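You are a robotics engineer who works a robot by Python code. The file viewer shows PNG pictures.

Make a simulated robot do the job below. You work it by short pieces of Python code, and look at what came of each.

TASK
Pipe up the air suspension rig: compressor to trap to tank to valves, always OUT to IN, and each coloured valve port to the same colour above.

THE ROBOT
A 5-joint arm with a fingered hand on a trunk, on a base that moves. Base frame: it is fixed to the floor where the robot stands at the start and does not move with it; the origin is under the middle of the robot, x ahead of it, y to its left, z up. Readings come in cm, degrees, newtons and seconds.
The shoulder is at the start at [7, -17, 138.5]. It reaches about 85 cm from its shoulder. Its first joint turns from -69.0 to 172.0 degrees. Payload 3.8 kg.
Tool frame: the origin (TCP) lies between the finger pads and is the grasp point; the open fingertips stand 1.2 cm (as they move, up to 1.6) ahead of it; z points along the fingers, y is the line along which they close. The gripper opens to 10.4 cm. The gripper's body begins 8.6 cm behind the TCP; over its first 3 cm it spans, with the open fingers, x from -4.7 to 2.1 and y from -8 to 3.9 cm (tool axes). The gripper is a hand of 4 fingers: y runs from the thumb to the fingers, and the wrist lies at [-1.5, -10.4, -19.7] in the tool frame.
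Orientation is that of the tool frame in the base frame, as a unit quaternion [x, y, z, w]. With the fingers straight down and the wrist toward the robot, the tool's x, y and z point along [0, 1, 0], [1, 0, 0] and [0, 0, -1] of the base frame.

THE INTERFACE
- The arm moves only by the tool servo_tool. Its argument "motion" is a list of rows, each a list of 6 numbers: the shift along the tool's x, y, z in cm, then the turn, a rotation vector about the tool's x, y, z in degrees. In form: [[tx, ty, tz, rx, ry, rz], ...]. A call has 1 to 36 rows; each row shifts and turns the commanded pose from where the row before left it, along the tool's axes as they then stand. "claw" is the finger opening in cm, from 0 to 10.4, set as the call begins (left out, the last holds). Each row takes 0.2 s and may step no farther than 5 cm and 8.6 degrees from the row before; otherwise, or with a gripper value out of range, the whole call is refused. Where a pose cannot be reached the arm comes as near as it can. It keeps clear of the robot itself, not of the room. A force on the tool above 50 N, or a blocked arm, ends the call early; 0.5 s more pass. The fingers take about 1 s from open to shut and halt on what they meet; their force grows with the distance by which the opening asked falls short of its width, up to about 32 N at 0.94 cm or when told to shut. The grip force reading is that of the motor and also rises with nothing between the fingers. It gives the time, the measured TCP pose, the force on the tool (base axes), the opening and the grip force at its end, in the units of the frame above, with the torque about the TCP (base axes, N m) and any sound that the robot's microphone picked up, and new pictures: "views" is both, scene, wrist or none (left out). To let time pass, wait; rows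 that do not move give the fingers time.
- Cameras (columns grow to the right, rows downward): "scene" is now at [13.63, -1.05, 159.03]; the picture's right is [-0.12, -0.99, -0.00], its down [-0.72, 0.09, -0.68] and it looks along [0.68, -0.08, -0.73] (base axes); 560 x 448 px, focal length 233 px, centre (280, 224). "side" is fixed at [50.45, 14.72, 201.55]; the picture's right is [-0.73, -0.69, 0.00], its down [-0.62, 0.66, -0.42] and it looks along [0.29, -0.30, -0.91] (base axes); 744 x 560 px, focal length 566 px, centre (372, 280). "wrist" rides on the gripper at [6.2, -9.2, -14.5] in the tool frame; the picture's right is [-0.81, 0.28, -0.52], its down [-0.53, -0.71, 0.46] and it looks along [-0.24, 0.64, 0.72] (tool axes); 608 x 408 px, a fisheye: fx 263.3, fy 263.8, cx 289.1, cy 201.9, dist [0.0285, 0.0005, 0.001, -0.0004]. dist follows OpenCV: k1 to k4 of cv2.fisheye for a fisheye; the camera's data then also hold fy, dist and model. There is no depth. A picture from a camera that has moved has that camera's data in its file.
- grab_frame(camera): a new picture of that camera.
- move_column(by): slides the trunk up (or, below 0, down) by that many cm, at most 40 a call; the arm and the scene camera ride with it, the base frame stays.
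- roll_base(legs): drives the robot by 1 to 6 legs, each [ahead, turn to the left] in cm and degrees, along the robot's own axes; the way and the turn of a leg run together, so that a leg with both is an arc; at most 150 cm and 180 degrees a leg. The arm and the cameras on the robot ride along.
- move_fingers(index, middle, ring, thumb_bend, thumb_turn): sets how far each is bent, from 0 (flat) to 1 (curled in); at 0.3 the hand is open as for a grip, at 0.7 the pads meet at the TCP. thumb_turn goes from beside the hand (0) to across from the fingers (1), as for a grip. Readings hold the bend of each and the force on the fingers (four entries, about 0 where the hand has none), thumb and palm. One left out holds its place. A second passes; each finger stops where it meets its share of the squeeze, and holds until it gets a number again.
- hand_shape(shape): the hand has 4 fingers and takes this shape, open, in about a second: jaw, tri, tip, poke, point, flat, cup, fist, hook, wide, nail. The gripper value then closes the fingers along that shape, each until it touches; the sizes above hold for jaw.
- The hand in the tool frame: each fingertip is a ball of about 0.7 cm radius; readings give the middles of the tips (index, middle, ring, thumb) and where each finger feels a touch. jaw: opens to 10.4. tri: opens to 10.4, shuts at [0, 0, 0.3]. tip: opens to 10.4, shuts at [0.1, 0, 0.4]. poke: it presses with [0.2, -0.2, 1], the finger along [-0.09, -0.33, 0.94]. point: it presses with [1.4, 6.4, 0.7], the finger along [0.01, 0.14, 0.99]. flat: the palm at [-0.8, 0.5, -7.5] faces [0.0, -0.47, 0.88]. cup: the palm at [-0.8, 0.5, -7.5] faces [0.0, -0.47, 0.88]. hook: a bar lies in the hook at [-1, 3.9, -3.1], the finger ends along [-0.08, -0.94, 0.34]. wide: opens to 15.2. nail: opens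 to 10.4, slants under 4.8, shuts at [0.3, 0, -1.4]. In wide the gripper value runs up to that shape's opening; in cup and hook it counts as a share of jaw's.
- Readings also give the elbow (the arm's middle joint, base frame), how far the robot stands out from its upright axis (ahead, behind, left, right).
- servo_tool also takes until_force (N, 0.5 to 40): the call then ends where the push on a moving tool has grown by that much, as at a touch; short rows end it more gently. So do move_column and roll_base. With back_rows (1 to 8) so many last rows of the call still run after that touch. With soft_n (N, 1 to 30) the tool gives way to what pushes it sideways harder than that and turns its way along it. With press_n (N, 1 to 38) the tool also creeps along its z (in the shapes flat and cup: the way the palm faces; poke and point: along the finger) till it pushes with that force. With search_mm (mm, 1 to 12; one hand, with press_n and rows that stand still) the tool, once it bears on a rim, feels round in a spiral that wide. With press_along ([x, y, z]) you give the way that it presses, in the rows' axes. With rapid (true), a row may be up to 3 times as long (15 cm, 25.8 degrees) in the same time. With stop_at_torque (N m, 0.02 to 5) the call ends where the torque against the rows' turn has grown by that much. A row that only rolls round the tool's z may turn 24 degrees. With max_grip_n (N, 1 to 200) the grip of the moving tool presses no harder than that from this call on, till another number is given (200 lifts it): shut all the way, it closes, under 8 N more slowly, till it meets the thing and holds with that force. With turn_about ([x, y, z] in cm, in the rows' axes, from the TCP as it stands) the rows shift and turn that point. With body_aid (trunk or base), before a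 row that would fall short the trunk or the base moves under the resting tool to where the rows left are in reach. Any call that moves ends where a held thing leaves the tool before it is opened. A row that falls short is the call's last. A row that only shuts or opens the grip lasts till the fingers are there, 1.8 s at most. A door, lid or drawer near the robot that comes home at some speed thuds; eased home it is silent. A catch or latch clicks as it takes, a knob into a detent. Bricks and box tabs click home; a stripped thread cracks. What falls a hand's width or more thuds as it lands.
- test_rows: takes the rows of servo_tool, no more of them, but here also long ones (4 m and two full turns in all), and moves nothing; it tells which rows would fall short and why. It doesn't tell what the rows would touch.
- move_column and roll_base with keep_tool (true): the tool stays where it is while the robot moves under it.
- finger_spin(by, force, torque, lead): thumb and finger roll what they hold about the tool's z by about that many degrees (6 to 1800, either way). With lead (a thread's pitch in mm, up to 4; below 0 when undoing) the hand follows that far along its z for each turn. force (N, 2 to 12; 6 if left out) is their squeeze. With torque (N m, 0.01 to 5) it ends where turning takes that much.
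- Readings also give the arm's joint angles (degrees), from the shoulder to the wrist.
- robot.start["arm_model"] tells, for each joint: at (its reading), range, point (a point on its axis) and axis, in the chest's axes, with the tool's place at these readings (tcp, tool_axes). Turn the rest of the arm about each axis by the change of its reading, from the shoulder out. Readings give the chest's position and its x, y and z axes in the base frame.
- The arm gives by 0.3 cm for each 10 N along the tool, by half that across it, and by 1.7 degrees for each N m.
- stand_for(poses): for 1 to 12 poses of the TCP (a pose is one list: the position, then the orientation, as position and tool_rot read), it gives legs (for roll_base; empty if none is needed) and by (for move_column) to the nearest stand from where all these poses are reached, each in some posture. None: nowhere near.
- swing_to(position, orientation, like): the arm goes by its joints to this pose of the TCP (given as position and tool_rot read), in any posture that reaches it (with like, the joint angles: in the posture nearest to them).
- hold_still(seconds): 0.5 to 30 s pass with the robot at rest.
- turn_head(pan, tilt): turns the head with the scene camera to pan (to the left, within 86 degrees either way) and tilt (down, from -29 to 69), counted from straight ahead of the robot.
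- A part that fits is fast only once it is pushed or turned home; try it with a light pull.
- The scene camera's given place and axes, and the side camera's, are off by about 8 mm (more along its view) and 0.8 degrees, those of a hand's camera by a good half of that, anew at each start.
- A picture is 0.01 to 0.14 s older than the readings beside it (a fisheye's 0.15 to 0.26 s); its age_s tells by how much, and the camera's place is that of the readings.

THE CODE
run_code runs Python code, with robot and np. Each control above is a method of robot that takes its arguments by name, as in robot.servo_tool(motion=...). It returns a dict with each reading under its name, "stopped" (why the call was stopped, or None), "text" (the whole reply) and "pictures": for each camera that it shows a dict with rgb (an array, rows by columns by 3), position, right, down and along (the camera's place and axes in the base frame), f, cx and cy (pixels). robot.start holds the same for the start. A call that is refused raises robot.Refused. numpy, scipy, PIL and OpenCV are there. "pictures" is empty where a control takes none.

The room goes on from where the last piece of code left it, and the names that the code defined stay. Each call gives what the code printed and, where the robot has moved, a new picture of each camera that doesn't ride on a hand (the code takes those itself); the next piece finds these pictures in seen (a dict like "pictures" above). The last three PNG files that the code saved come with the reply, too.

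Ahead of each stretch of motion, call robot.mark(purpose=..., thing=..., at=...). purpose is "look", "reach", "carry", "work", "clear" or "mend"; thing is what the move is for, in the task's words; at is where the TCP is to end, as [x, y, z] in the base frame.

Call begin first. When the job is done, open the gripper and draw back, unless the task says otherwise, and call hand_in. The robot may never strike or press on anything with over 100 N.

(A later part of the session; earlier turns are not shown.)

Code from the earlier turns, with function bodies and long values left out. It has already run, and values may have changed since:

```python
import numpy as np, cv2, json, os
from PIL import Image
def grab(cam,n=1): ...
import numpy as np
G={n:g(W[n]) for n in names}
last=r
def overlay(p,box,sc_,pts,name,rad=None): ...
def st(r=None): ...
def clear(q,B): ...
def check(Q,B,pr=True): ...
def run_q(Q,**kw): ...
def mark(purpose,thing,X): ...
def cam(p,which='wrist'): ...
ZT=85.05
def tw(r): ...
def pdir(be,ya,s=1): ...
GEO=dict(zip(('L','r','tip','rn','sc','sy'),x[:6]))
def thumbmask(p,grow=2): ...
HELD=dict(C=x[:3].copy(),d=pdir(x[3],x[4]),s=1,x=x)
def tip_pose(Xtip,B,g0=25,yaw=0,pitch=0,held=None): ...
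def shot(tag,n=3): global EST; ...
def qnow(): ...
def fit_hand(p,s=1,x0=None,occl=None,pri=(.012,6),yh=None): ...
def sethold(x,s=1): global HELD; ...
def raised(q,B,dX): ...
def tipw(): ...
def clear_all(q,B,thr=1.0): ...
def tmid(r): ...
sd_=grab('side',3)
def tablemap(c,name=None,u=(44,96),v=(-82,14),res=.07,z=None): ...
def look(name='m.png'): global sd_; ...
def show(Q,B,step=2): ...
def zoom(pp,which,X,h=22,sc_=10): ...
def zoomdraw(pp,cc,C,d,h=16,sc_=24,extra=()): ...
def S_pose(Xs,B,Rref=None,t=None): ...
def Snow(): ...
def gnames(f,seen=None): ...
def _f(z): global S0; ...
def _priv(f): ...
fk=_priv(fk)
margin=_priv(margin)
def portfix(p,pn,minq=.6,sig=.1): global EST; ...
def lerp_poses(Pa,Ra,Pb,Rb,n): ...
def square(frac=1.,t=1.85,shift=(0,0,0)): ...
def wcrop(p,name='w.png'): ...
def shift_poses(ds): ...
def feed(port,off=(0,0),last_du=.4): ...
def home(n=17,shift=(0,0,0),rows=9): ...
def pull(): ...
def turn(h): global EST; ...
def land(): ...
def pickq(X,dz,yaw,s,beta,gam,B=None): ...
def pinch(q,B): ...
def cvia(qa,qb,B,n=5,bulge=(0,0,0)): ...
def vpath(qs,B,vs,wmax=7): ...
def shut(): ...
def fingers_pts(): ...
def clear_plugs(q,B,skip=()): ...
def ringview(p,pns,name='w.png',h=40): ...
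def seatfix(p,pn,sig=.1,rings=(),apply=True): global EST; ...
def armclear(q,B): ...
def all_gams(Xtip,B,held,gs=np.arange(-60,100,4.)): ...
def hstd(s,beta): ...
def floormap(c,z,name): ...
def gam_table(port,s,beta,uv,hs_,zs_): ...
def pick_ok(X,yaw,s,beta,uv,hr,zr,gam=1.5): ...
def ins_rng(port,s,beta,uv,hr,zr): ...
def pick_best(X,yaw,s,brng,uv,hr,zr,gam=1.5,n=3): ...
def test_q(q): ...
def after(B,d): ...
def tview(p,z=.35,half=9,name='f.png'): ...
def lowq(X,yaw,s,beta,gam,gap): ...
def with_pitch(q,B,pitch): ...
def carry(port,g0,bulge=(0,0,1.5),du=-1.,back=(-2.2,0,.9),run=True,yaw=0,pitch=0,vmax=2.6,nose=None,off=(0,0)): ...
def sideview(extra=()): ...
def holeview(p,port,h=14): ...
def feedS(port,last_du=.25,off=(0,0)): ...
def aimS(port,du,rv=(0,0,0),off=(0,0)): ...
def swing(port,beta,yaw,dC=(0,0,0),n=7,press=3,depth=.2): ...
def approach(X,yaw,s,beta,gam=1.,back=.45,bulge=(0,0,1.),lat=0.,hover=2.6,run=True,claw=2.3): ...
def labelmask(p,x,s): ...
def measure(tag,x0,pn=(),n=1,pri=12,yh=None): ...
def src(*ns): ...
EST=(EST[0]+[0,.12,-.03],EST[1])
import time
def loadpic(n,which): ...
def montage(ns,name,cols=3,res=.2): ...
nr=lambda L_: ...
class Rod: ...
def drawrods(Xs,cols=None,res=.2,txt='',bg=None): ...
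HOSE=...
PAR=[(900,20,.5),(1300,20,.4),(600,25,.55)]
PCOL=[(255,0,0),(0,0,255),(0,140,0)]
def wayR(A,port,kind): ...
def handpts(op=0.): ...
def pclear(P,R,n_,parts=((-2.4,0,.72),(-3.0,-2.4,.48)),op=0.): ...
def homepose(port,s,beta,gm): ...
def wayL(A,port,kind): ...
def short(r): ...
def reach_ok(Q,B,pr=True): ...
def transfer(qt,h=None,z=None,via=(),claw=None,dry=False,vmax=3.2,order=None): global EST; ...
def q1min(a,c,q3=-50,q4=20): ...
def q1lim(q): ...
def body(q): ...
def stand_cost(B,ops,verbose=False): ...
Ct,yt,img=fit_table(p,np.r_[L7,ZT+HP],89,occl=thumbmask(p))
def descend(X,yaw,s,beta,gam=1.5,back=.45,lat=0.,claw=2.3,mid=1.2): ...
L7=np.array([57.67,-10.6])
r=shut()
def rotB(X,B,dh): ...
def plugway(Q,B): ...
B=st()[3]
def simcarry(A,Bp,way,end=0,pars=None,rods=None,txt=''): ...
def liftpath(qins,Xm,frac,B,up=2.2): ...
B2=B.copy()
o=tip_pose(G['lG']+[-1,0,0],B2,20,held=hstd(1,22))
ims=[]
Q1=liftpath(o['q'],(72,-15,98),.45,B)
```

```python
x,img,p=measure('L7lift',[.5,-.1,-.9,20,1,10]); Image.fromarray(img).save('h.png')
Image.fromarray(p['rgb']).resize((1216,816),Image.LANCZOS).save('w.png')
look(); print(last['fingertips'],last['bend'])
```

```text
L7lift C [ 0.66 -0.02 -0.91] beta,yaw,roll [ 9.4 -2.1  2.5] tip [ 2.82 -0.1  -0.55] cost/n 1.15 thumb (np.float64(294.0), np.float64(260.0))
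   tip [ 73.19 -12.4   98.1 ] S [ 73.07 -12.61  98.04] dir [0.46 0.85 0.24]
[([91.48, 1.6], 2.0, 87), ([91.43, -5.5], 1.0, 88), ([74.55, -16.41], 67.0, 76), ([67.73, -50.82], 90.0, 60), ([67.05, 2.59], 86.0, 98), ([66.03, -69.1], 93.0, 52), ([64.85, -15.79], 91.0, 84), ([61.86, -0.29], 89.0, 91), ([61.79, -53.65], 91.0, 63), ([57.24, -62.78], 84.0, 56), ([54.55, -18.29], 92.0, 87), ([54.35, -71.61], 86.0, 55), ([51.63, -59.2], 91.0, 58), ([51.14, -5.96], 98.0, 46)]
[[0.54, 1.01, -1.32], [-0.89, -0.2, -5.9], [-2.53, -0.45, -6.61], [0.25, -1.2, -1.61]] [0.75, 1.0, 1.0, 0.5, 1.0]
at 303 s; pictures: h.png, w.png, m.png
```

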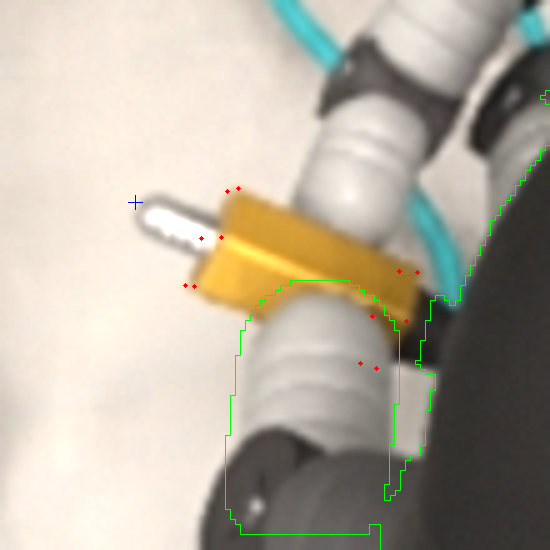

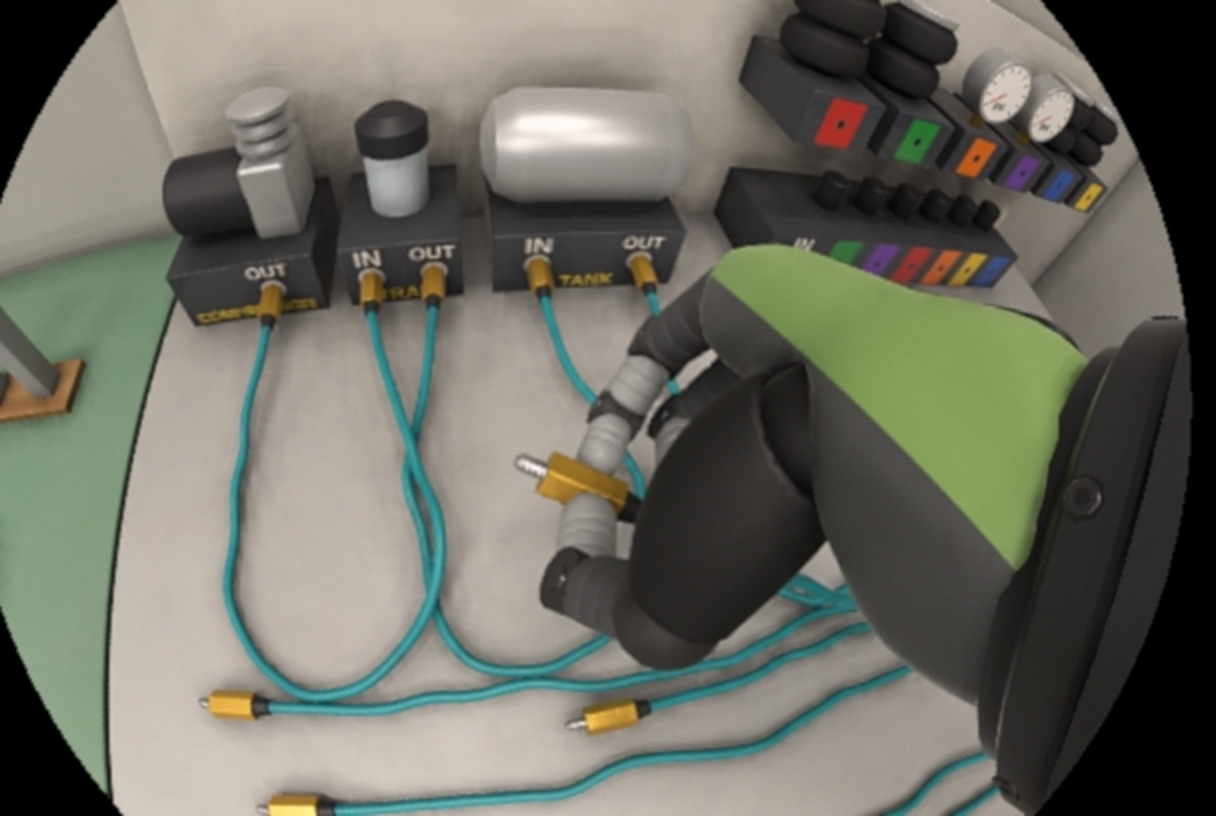

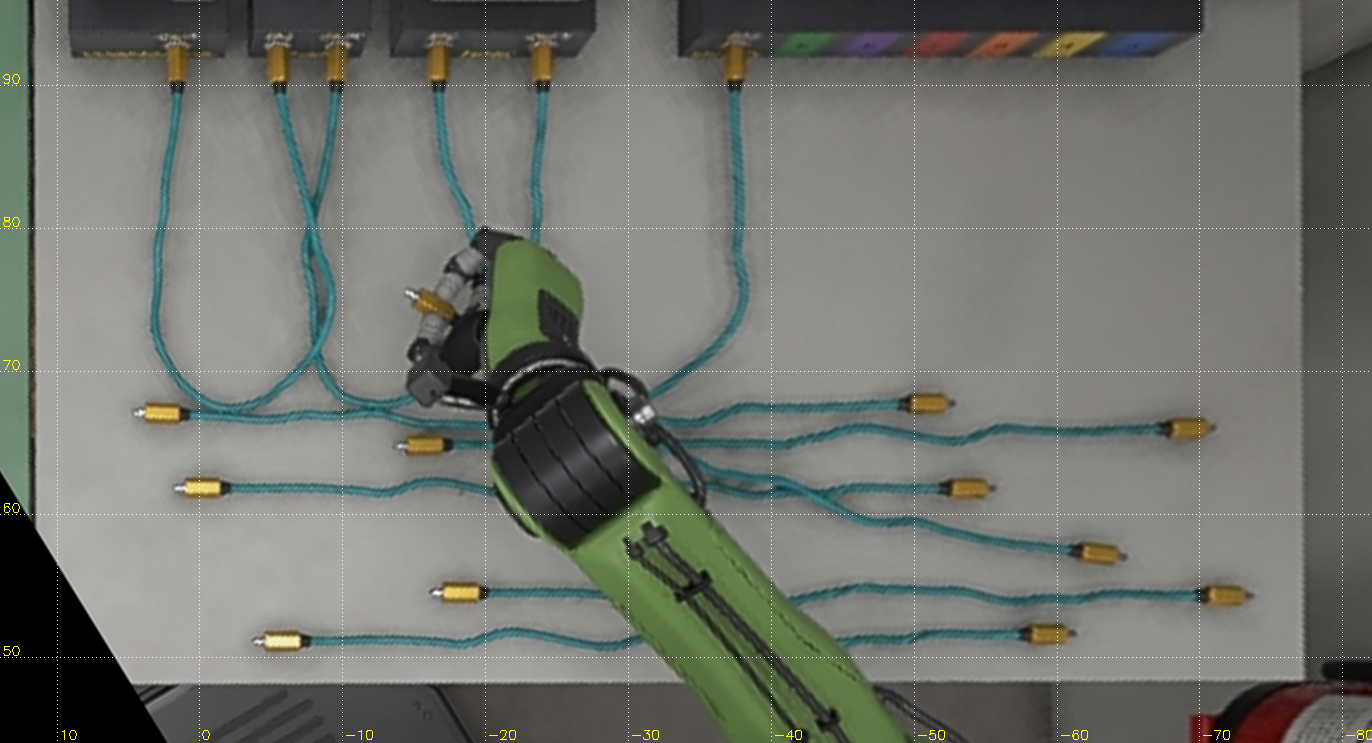

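```python
def measure2(tag,x0,rolls=(0,20,40),betas=None,pri=12,n=1,p=None):
    p=p or shot(tag,n); t=tmid(last); s=HELD['s']; x0=np.array(x0,float); occ=thumbmask(p)|labelmask(p,x0,s); out=[]
    import io,contextlib
    for ro in rolls:
        for be in (betas or (x0[3],)):
            z=x0.copy(); z[5]=ro; z[3]=be; f=io.StringIO()
            with contextlib.redirect_stdout(f): x_,img=fit_hand(p,s,z,occl=occ,pri=(.012,pri),yh=(t[1]+.03) if t is not None else -.08)
            out.append((float(f.getvalue().split('cost/n')[1].split()[0]),x_,img))
    out.sort(key=lambda a:a[0])
    for c_,x_,_ in out[:4]: print('   ',tag,c_,x_.round(2),'tip',(x_[:3]+pdir(x_[3],x_[4],s)*GEO['tip']).round(2))
    x_=out[0][1]; sethold(x_,s); print('   tip',tipw(),'S',Snow(),'dir',EST[1]@HELD['d'],'tmid',t)
    return x_,np.clip(out[0][2]*1.2,0,255).astype(np.uint8),p
r=turn(13)
x,img,p=measure2('L7turn',x,betas=(8,18)); Image.fromarray(img).save('h.png')
```

```text
base -18.7 (11.94, 2, 0)
t=304.2 stop=None P=[ 68.68 -29.86  96.57] q=[-17.6  24.5 127.8 -80.3  83.6] B=[ 24.18 -11.92  12.9  139.99] F=[-1.   0.8  0.2] w=0.78 gf=14.1 {'touch': [[0.33, 0.49, -0.99], None, None, [0.26, -0.7, -1.14]]}
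    L7turn 1.25 [ 0.52  0.1  -0.67 12.5   7.42 12.95] tip [ 2.64  0.38 -0.2 ]
    L7turn 1.26 [ 0.65 -0.   -0.86  8.15  4.05  2.57] tip [ 2.81  0.15 -0.55]
    L7turn 1.27 [ 0.57  0.09 -0.74 10.66  5.64  1.52] tip [ 2.71  0.3  -0.34]
    L7turn 1.28 [ 0.53  0.07 -0.71 12.95  7.78 13.63] tip [ 2.65  0.36 -0.22]
   tip [ 70.76 -28.63  97.73] S [ 70.55 -28.77  97.69] dir [0.82 0.54 0.16] tmid [ 0.3  -0.1  -1.06]
at 304 s; pictures: scene, side, h.png
```

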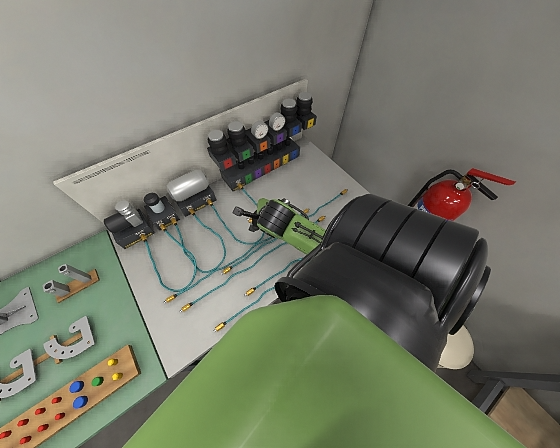

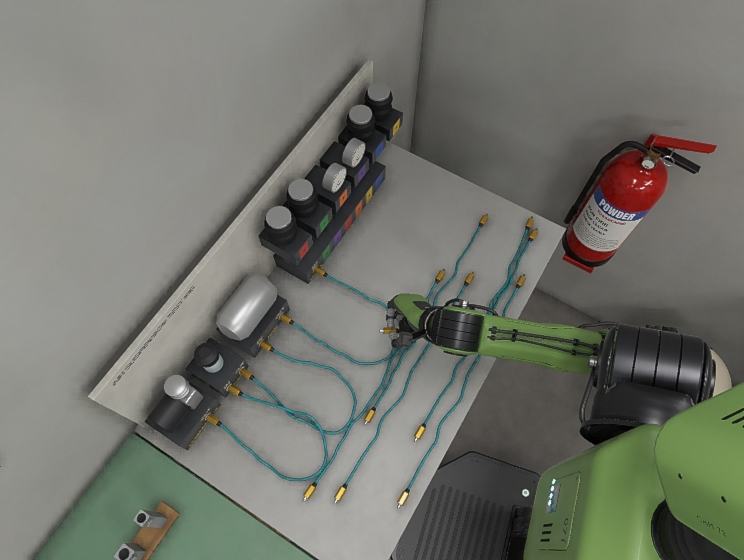

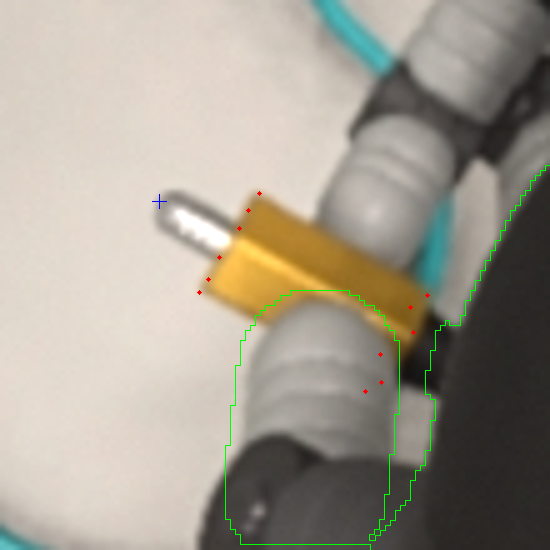

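```python
look()
wA=[np.r_[L7,85.7,89.5,0]]+plugway(Q1[1::2]+[Q1[-1]],B)+[plugway([Q1[-1]],B+[0,0,dh,0])[0] for dh in np.linspace(0,12.9-B[2],4)[1:]]
for w_ in wA[1:]: w_[4]+=4
bg=tablemap(cam(sd_,'side'),None,res=.2); ims=[]; RA={}
for pa in ((1300,20,.4),(1300,10,.3),(2000,20,.3),(900,10,.3),(1300,20,.2),(3000,20,.3)):
    a=Rod(L7,HOSE[7][1],*pa).move(0,wA[1:],ds=1.); RA[pa]=a; print(pa,a.end(1)); ims.append(drawrods([a.X],bg=bg,txt=str(pa)))
Image.fromarray(np.vstack([np.hstack(ims[:3]),np.hstack(ims[3:])])).save('a.png')
```

```text
[([91.43, -5.5], 1.0, 88), ([70.86, -33.57], 42.0, 55), ([67.73, -50.82], 90.0, 60), ([67.05, 2.59], 86.0, 98), ([66.01, -69.11], 92.0, 53), ([64.87, -15.79], 91.0, 86), ([61.85, -0.28], 92.0, 90), ([61.81, -53.65], 90.0, 62), ([56.4, -74.03], 100.0, 53), ([54.55, -18.29], 92.0, 87), ([54.34, -71.62], 88.0, 57), ([51.63, -59.2], 91.0, 58), ([51.16, -5.96], 99.0, 44)]
(1300, 20, 0.4) (array([ 58. , -68.6,  85.4]), -68)
(1300, 10, 0.3) (array([ 56.1, -71.9,  85.4]), -75)
(2000, 20, 0.3) (array([ 56.1, -72.3,  85.4]), -73)
(900, 10, 0.3) (array([ 57.5, -69.8,  85.4]), -70)
(1300, 20, 0.2) (array([ 55.7, -72.2,  85.4]), -74)
(3000, 20, 0.3) (array([ 54.2, -74.1,  85.4]), -82)
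at 304 s; pictures: m.png, a.png
```

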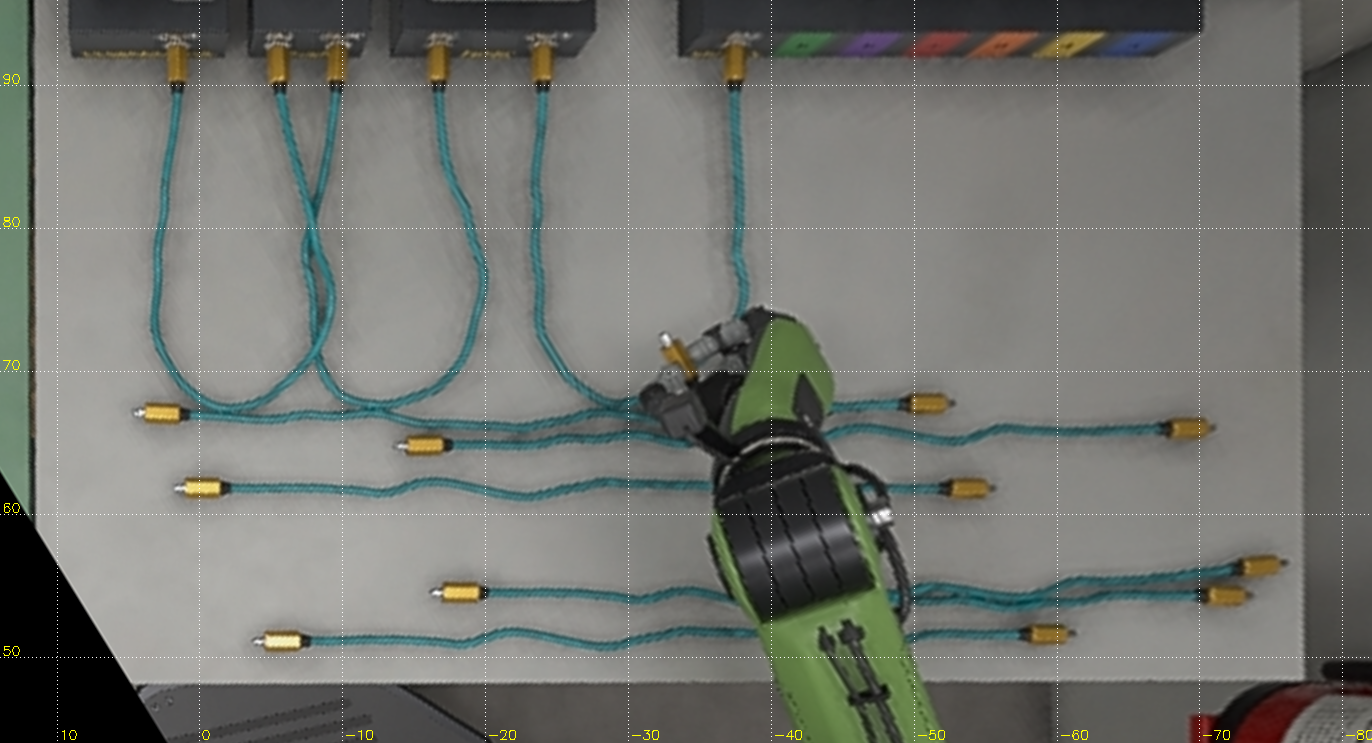

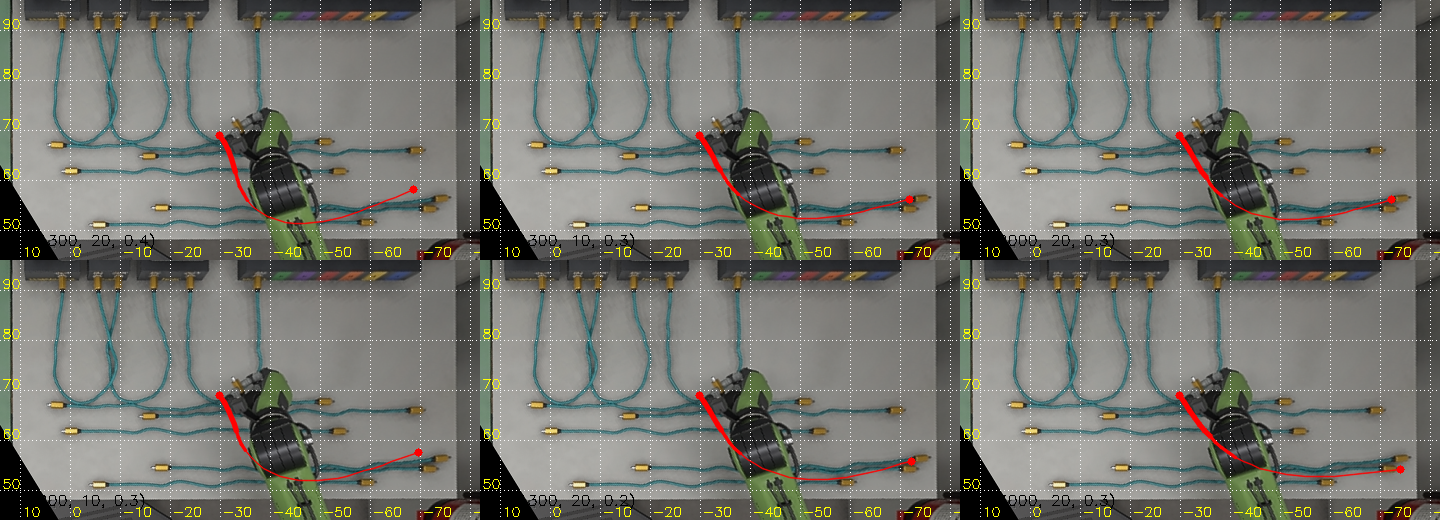

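```python
_en=Rod.en
def en2(s,X,X0,hess=False):
    rail=getattr(s,'rail',None)
    if rail is None: return _en(s,X,X0,hess)
    act=(X0[:,2]<ZT+.8)&(X0[:,0]>rail-.35); pen=np.maximum(rail-X[:,0],0)*act; o_=_en(s,X,X0,hess)
    if not hess: return o_+150*(pen**2).sum()
    E,gr,Hm,fn=o_; gr[0::3]-=300*pen; i=np.arange(len(X))*3; Hm[i,i]+=300*(pen>0); return E+150*(pen**2).sum(),gr,Hm,fn
Rod.en=en2
PAR=[(1300,20,.4),(1800,15,.3),(900,15,.4)]; RA=[]; ims=[]
for pa in PAR:
    a=Rod(L7,HOSE[7][1],*pa); a.rail=54.9; a.move(0,wA[1:],ds=1.); RA.append(a); print(pa,a.end(1))
ims.append(drawrods([a.X for a in RA],PCOL,bg=bg))
v_=G['lG'][1]
for nm,w in (('direct',[(79,-35.5,94,20,10),(87,v_,88.6,2,8),(91,v_,87.6,0,0)]),('rig first',[(80,-32,95,22,10),(86.5,-37,91,8,8),(88.5,v_,88,0,8),(91,v_,87.6,0,0)])):
    rs,im=simcarry(None,None,w,rods=RA,txt=nm); ims.append(im); print('   min v on the way',[round(min(h_[-1,1] for h_ in r_.hist),1) for r_ in rs])
Image.fromarray(np.hstack(ims)).save('a.png')
```

```text
(1300, 20, 0.4) (array([ 57.6, -67.9,  85.4]), -81)
(1800, 15, 0.3) (array([ 55.7, -74.2,  85.4]), -87)
(900, 15, 0.4) (array([ 57.5, -66.8,  85.4]), -88)
   direct [([57.2, -68.5, 85.4], -83), ([54.9, -74.3, 85.4], -106), ([57.3, -67.3, 85.4], -79)]
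   min v on the way [np.float64(-68.5), np.float64(-74.7), np.float64(-67.2)]
   rig first [([57.1, -68.3, 85.4], -84), ([54.9, -73.6, 85.4], -103), ([57.2, -67.1, 85.4], -80)]
   min v on the way [np.float64(-68.3), np.float64(-74.3), np.float64(-67.1)]
at 304 s; pictures: a.png
```

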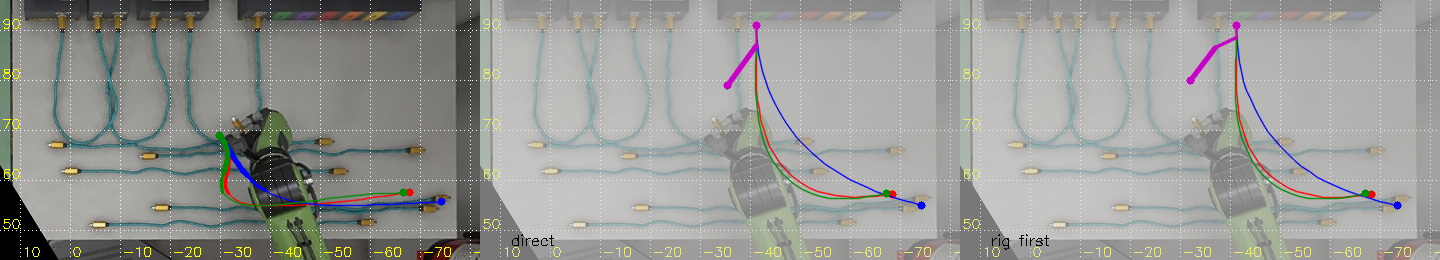

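```python
PAR=[(1800,15,.3),(1500,15,.33),(2400,20,.3)]; RA=[]
for pa in PAR:
    a=Rod(L7,HOSE[7][1],*pa); a.rail=54.9; a.move(0,wA[1:],ds=1.); RA.append(a); print(pa,a.end(1))
t0=time.time(); res_=[]
for v1 in (-16,-22,-28):
    for z1 in (94,106):
        for z2,y2 in ((91,0),(91,25),(100,0),(100,-20)):
            w=[(77,(-30+v1)/2,(97+z1)/2,33,10),(85,v1,z1,25,10),(86.5,-37,z2,y2,8),(88.5,v_,88,0,8),(91,v_,87.6,0,0)]
            a=RA[0].copy().move(1-1,w,ds=1.3); hs_=np.array(a.hist)[:,-1]; k=hs_[:,1].argmax()
            print(v1,z1,z2,y2,a.end(1),'pulled to',hs_[k,:2].round(1))
print(time.time()-t0)
```

```text
(1800, 15, 0.3) (array([ 55.7, -74.2,  85.4]), -87)
(1500, 15, 0.33) (array([ 56.7, -73.2,  85.4]), -83)
(2400, 20, 0.3) (array([ 55.5, -74.7,  85.4]), -87)
-16 94 91 0 (array([ 54.9, -64.4,  85.4]), -90) pulled to [ 57.8 -59. ]
-16 94 91 25 (array([ 54.9, -66. ,  85.4]), -90) pulled to [ 57.8 -59. ]
-16 94 100 0 (array([ 54.9, -64.5,  85.4]), -90) pulled to [ 57.8 -59. ]
-16 94 100 -20 (array([ 54.9, -63.4,  85.4]), -90) pulled to [ 57.8 -59. ]
-16 106 91 0 (array([ 54.9, -62.5,  85.4]), -90) pulled to [ 60. -54.]
-16 106 91 25 (array([ 54.9, -65.3,  85.4]), -90) pulled to [ 59.9 -54. ]
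-16 106 100 0 (array([ 54.9, -62.3,  85.4]), -90) pulled to [ 60. -54.]
-16 106 100 -20 (array([ 54.9, -60.1,  85.4]), -90) pulled to [ 60. -54.]
-22 94 91 0 (array([ 54.9, -68.1,  85.4]), -92) pulled to [ 56.4 -64.2]
-22 94 91 25 (array([ 54.9, -69.7,  85.4]), -94) pulled to [ 56.4 -64.3]
-22 94 100 0 (array([ 54.9, -68.2,  85.4]), -92) pulled to [ 56.4 -64.2]
-22 94 100 -20 (array([ 54.9, -67.3,  85.4]), -91) pulled to [ 56.5 -64.1]
-22 106 91 0 (array([ 54.9, -65.9,  85.4]), -90) pulled to [ 58.7 -59.2]
-22 106 91 25 (array([ 54.9, -68.8,  85.4]), -93) pulled to [ 58.6 -59.2]
-22 106 100 0 (array([ 54.9, -66. ,  85.4]), -90) pulled to [ 58.7 -59.3]
-22 106 100 -20 (array([ 54.9, -64.4,  85.4]), -90) pulled to [ 58.7 -59.2]
-28 94 91 0 (array([ 54.9, -71.5,  85.4]), -98) pulled to [ 55.2 -69.3]
-28 94 91 25 (array([ 54.9, -73.1,  85.4]), -102) pulled to [ 55.2 -69.3]
-28 94 100 0 (array([ 54.9, -71.7,  85.4]), -99) pulled to [ 55.2 -69.2]
-28 94 100 -20 (array([ 54.9, -70.9,  85.4]), -97) pulled to [ 55.3 -69. ]
-28 106 91 0 (array([ 54.9, -69.4,  85.4]), -96) pulled to [ 57.4 -64.4]
-28 106 91 25 (array([ 54.9, -72. ,  85.4]), -99) pulled to [ 57.3 -64.5]
-28 106 100 0 (array([ 54.9, -69.7,  85.4]), -95) pulled to [ 57.4 -64.4]
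-28 106 100 -20 (array([ 54.9, -68. ,  85.4]), -94) pulled to [ 57.4 -64.4]
38.74601149559021
at 304 s; pictures: none, as the robot has not moved
```

```python
def carry2(port,g0,vias,fr,pitch=0,yaw=0,du=-1.,back=(-1.6,0,.9),run=True,vmax=2.6,off=(0,0),sim=None):
    B=st()[3]; o=tip_pose(G[port]+[du,off[0],off[1]],B,g0,yaw,pitch); q0=qnow()
    print('   gam',round(o['gam'],1),'lean',round(np.degrees(np.arcsin(o['R'][0,2])),1),o['q'].round(0),clear_all(o['q'],B,1.5),clear_plugs(o['q'],B))
    vs_=[]
    for X,f in list(zip(vias,fr))+[(pinch(o['q'],B)+np.array(back),.95)]:
        q=q0+(o['q']-q0)*f
        for k in range(2): q=raised(q,B,np.array(X)-pinch(q,B))
        vs_.append(q)
    Q=vpath([q0]+vs_+[o['q']],B,[.9]+[vmax]*len(vias)+[1.3,.5],wmax=6.5)
    show(Q,B,3); m=min(clear(q,B) for q in Q); mp=min((clear_plugs(q,B) for q in Q),key=lambda a:a[0]); ok=reach_ok(Q,B); print('   rows',len(Q),m,mp,'margin',round(min(margin(q) for q in Q),1),ok)
    if not run: return Q
    assert m[0]>.3 and mp[0]>0 and ok
    r=run_q(Q+[Q[-1]]); tw(r); return r
sethold([.6,-.04,-.88,10,4,5],1)
Q=carry2('lG',20,[(76,-27,99),(83.5,-28,98),(86,-35,93.5)],[.2,.5,.78],pitch=9,run=False)
rs,im=simcarry(None,None,plugway(Q[1::2]+[Q[-1]],st()[3])+[np.r_[G['lG']-[1.2,0,0],0,0]],rods=RA); Image.fromarray(im).save('a.png')
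```

```text
gam 17.4 lean 18.5 [ 22.  23.  59. -66. 100.] [(2, 0, 1.25)] (0.96, 'vIN', [0.2, -3.8, -2.2])
[ 71.5 -28.   98.2] yaw 36 pitch 12 gam 8 [-16.  24. 127. -82.  83.] (12.18, 2, 0)
[ 75.4 -26.1  98.7] yaw 32 pitch 12 gam 11 [ -6.  18. 122. -87.  81.] (12.45, 2, 0)
[ 82.6 -25.7  99.5] yaw 27 pitch 13 gam 14 [  6.  16. 109. -88.  82.] (8.65, 1, 11)
[ 87.2 -29.7  95.7] yaw 14 pitch 10 gam 17 [ 14.  18.  92. -85.  90.] (5.28, 1, 11)
[ 89.1 -36.4  92.3] yaw 6 pitch 10 gam 16 [ 16.  22.  80. -77.  97.] (4.39, 2, 9)
[ 89.6 -40.8  89.2] yaw 2 pitch 10 gam 15 [ 17.  24.  69. -70. 100.] (2.89, 2, 0)
[ 91.1 -41.3  87.6] yaw 0 pitch 9 gam 16 [ 22.  23.  59. -66. 100.] (1.25, 2, 0)
[ 91.1 -41.3  87.6] yaw 0 pitch 9 gam 16 [ 22.  23.  59. -66. 100.] (1.25, 2, 0)
   rows 19 (1.25, 2, 0) (0.96, 'vIN', [0.2, -3.8, -2.2]) margin 16.8 True
    [([54.9, -70.3, 85.4], -96), ([55.1, -70.2, 85.4], -96), ([54.9, -70.6, 85.4], -97)]
at 304 s; pictures: scene, side, a.png
```

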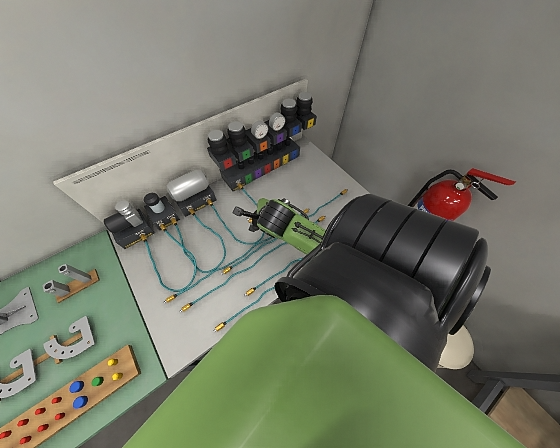

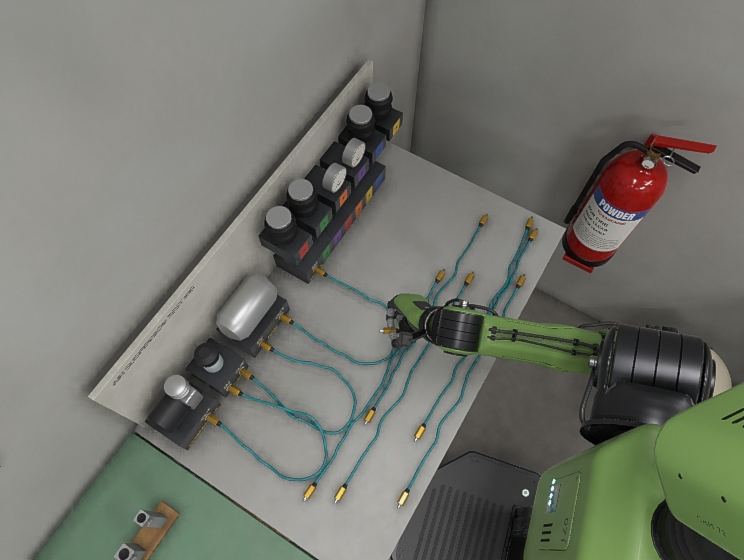

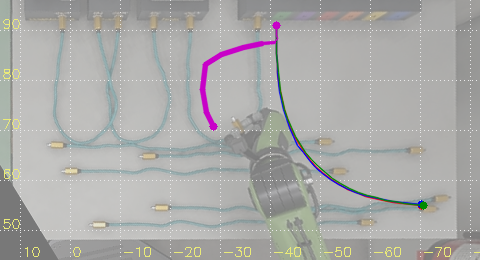

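```python
r=carry2('lG',20,[(76,-27,99),(83.5,-27,98.5),(86,-35,93.5)],[.2,.5,.78],pitch=9,vmax=2.2)
x,img,p=measure2('L7pre',HELD['x'],betas=(8,16))
ims=seatfix(p,['vIN'],rings=['lG','lP','lR']); print(tipw()-G['lG'],Snow()-G['lG'])
Image.fromarray(np.hstack([cv2.resize(img,(400,400)),ims[0],holeview(p,'lG')])).save('h.png')
Image.fromarray(np.clip(p['rgb']*1.3,0,255).astype(np.uint8)).resize((1216,816),Image.LANCZOS).save('w.png')
look()
```

```text
gam 17.4 lean 18.5 [ 22.  23.  59. -66. 100.] [(2, 0, 1.25)] (0.96, 'vIN', [0.2, -3.8, -2.2])
[ 71.4 -28.1  98.2] yaw 36 pitch 12 gam 8 [-16.  24. 127. -81.  83.] (12.17, 2, 0)
[ 74.9 -26.4  98.6] yaw 33 pitch 12 gam 11 [ -8.  19. 122. -86.  81.] (12.41, 2, 0)
[ 80.6 -25.2  99.5] yaw 29 pitch 13 gam 13 [  3.  16. 113. -88.  81.] (10.45, 1, 11)
[ 86.1 -26.1  98.1] yaw 19 pitch 11 gam 18 [ 13.  15.  99. -88.  86.] (5.77, 1, 11)
[ 87.9 -31.5  94.8] yaw 12 pitch 10 gam 17 [ 15.  19.  89. -83.  93.] (5.14, 1, 11)
[ 89.2 -37.1  92. ] yaw 6 pitch 10 gam 16 [ 16.  22.  79. -76.  97.] (4.28, 2, 9)
[ 89.6 -40.9  89.1] yaw 2 pitch 10 gam 15 [ 17.  24.  69. -70. 100.] (2.83, 2, 0)
[ 91.1 -41.3  87.6] yaw 0 pitch 9 gam 16 [ 22.  23.  59. -66. 100.] (1.25, 2, 0)
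[ 91.1 -41.3  87.6] yaw 0 pitch 9 gam 16 [ 22.  23.  59. -66. 100.] (1.25, 2, 0)
   rows 22 (1.25, 2, 0) (0.96, 'vIN', [0.2, -3.8, -2.2]) margin 16.8 True
t=309.5 stop=None P=[ 88.67 -41.06  86.12] q=[ 22.6  23.1  58.9 -65.8  99.6] B=[ 24.12 -11.99  12.94 139.99] F=[ 0.7 -0.2 -0.4] w=0.81 gf=14.4 {'touch': [[0.21, 0.47, -1.0], None, None, [0.31, -0.8, -1.19]], "joints allow a turn about the tool's z of": [10.0, -20.0]}
   err [-0.03  0.06 -0.14] [0.14 0.19 0.04]
   touch w [array([ 88.6 , -41.81,  86.95]), None, None, array([ 88.49, -40.66,  87.52])] balls [array([ 88.73, -42.47,  87.2 ]), array([ 88.37, -40.37,  88.1 ])] ff [11.9, 0.1, 0.0, 0.1, 10.4, 0.1]
    L7pre 1.0 [ 0.65 -0.09 -0.94  9.46  4.95 58.5 ] tip [ 2.8   0.1  -0.58]
    L7pre 1.02 [ 0.55 -0.04 -0.81 12.66  7.7   9.41] tip [ 2.66  0.26 -0.33]
    L7pre 1.03 [ 0.59 -0.07 -0.9  12.14  6.78 -0.26] tip [ 2.72  0.19 -0.44]
    L7pre 1.03 [ 0.59 -0.06 -0.87 11.61  6.51  0.22] tip [ 2.72  0.19 -0.43]
   tip [ 91.1  -41.24  87.64] S [ 90.85 -41.24  87.6 ] dir [ 0.99 -0.02  0.16] tmid [ 0.26 -0.17 -1.09]
   seat vIN [ 0.   -0.14 -0.  ] roll -12 cost 1.74
   port lG [245.  212.7] 0.73 [ 0.   -0.13  0.36]
   port lP [278.7 156.9] 0.5 [0.   0.06 0.42]
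   port lR [305.8 113.8] 0.52 [0.   0.31 0.5 ]
   seatfix [-0.02  0.16 -0.1 ]
[-1.06  0.25 -0.06] [-1.3   0.26 -0.1 ]
[([91.48, 1.61], 1.0, 88), ([91.42, -5.48], 2.0, 88), ([67.05, 2.59], 86.0, 98), ([66.01, -69.11], 92.0, 53), ([64.87, -15.78], 90.0, 87), ([61.86, -0.28], 90.0, 93), ([61.78, -53.99], 98.0, 47), ([56.32, -68.34], 94.0, 58), ([54.55, -18.29], 92.0, 87), ([54.34, -71.6], 87.0, 56), ([51.63, -59.18], 91.0, 59), ([51.16, -5.96], 99.0, 44)]
at 310 s; pictures: scene, side, h.png, w.png, m.png
```

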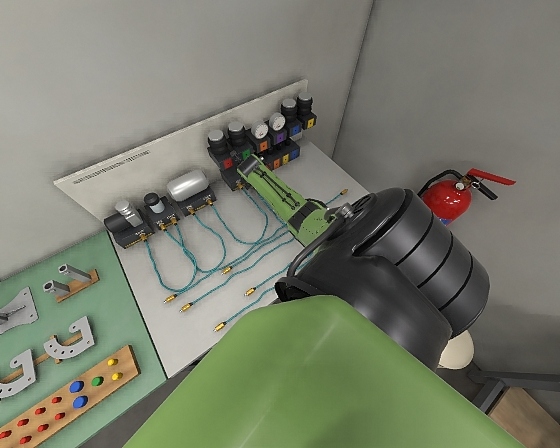

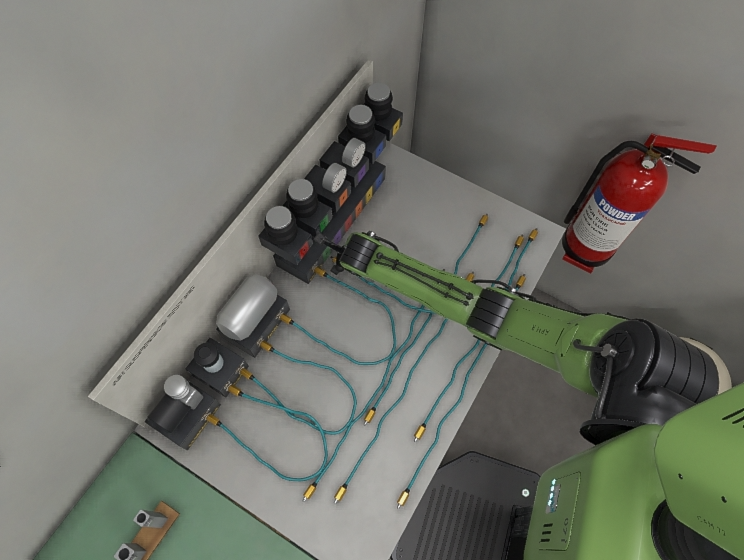

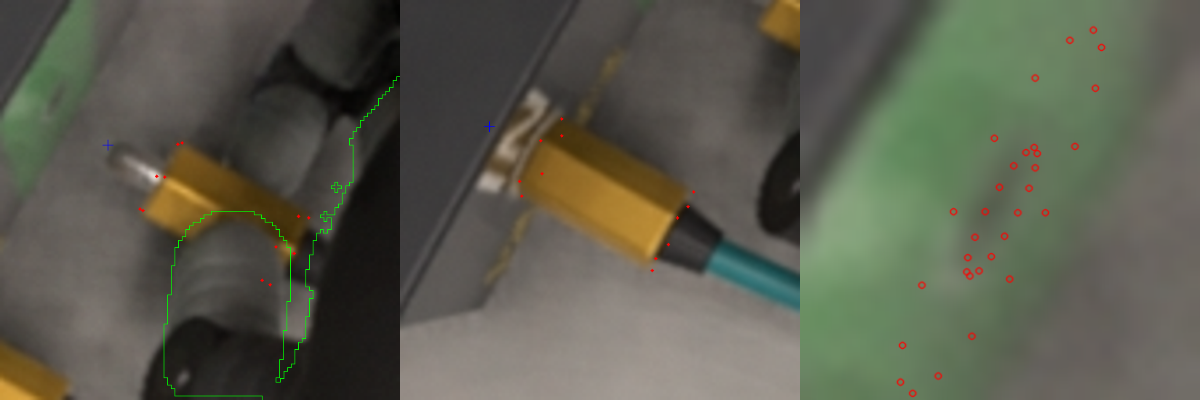

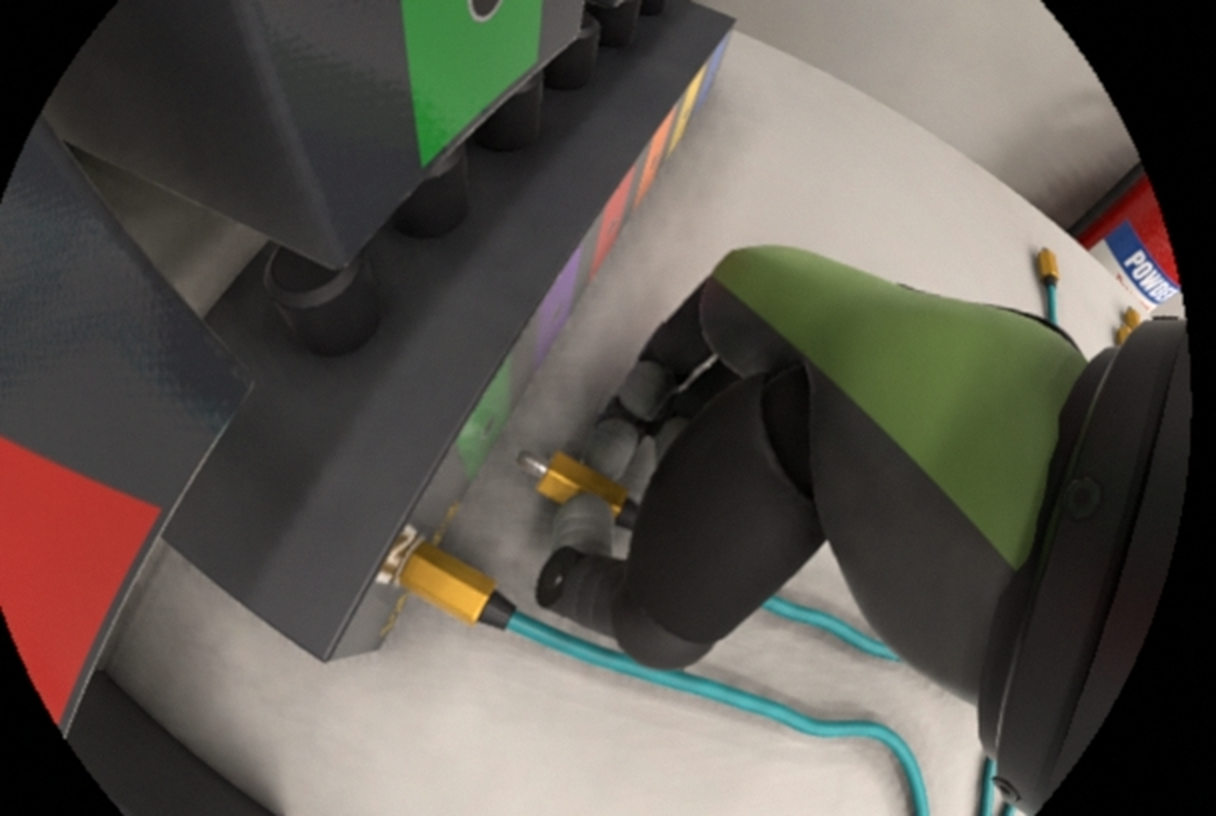

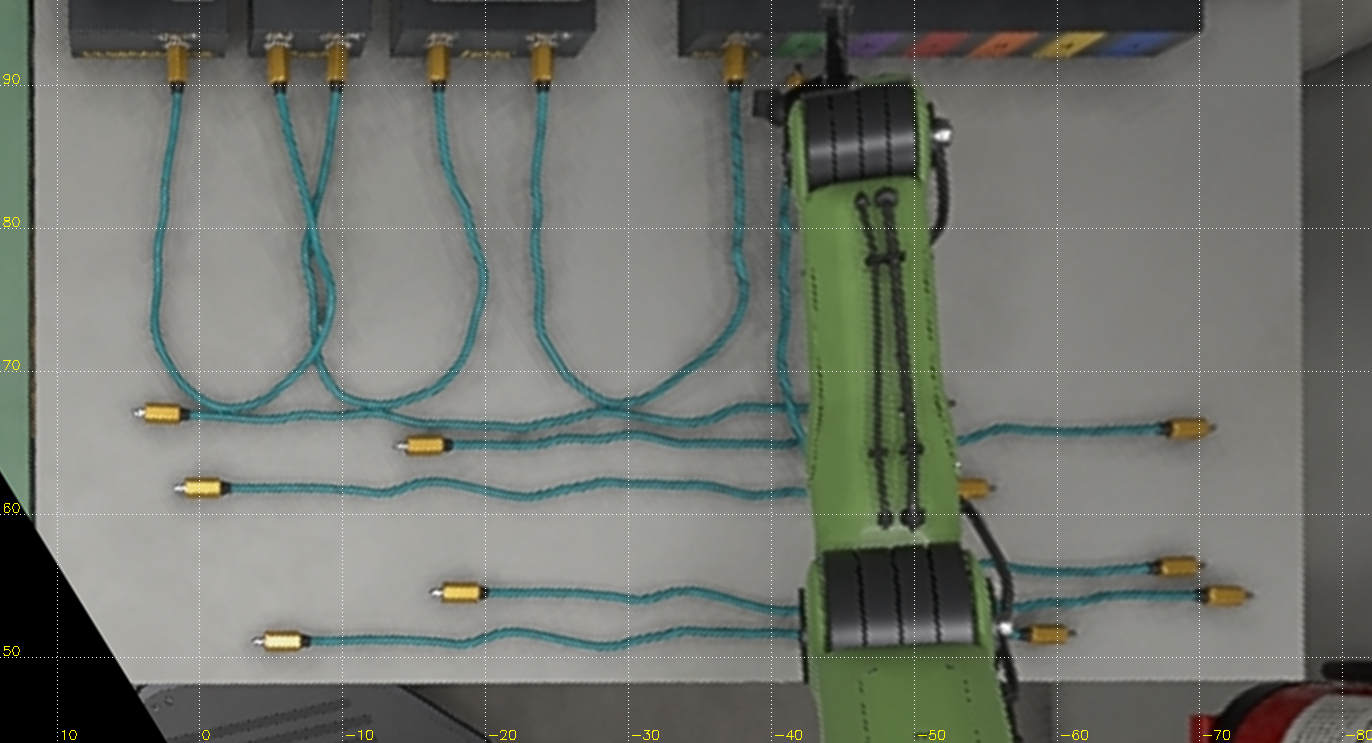

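```python
s1=grab('side',6); cs=cam(s1,'side'); P,R=EST
pts=[P+R@np.array(t) for t in ([6.2,-9.2,-14.5],[6.3,-9.8,-15.3],[3.5,-8.7,-15.6],[-1.5,-10.45,-19.7])]+[tipw()]
print(np.round(pts,1))
s1['rgb']=np.clip(s1['rgb']*1.5,0,255).astype(np.uint8); cs=cam(s1,'side')
overlay(cs,(280,200,400,300),9,pts,'s.png',rad=[.2,2.2,1.3,5.6,.2])
sc=grab('scene',6); Image.fromarray(np.clip(sc['rgb']*1.4,0,255).astype(np.uint8)).crop((200,110,310,210)).resize((990,900),Image.LANCZOS).save('c.png')
```

```text
[[ 88.8 -36.5 103.8]
 [ 88.6 -36.1 104.8]
 [ 86.  -37.3 103.8]
 [ 79.8 -37.  106.3]
 [ 91.1 -41.1  87.5]]
at 310 s; pictures: s.png, c.png
```

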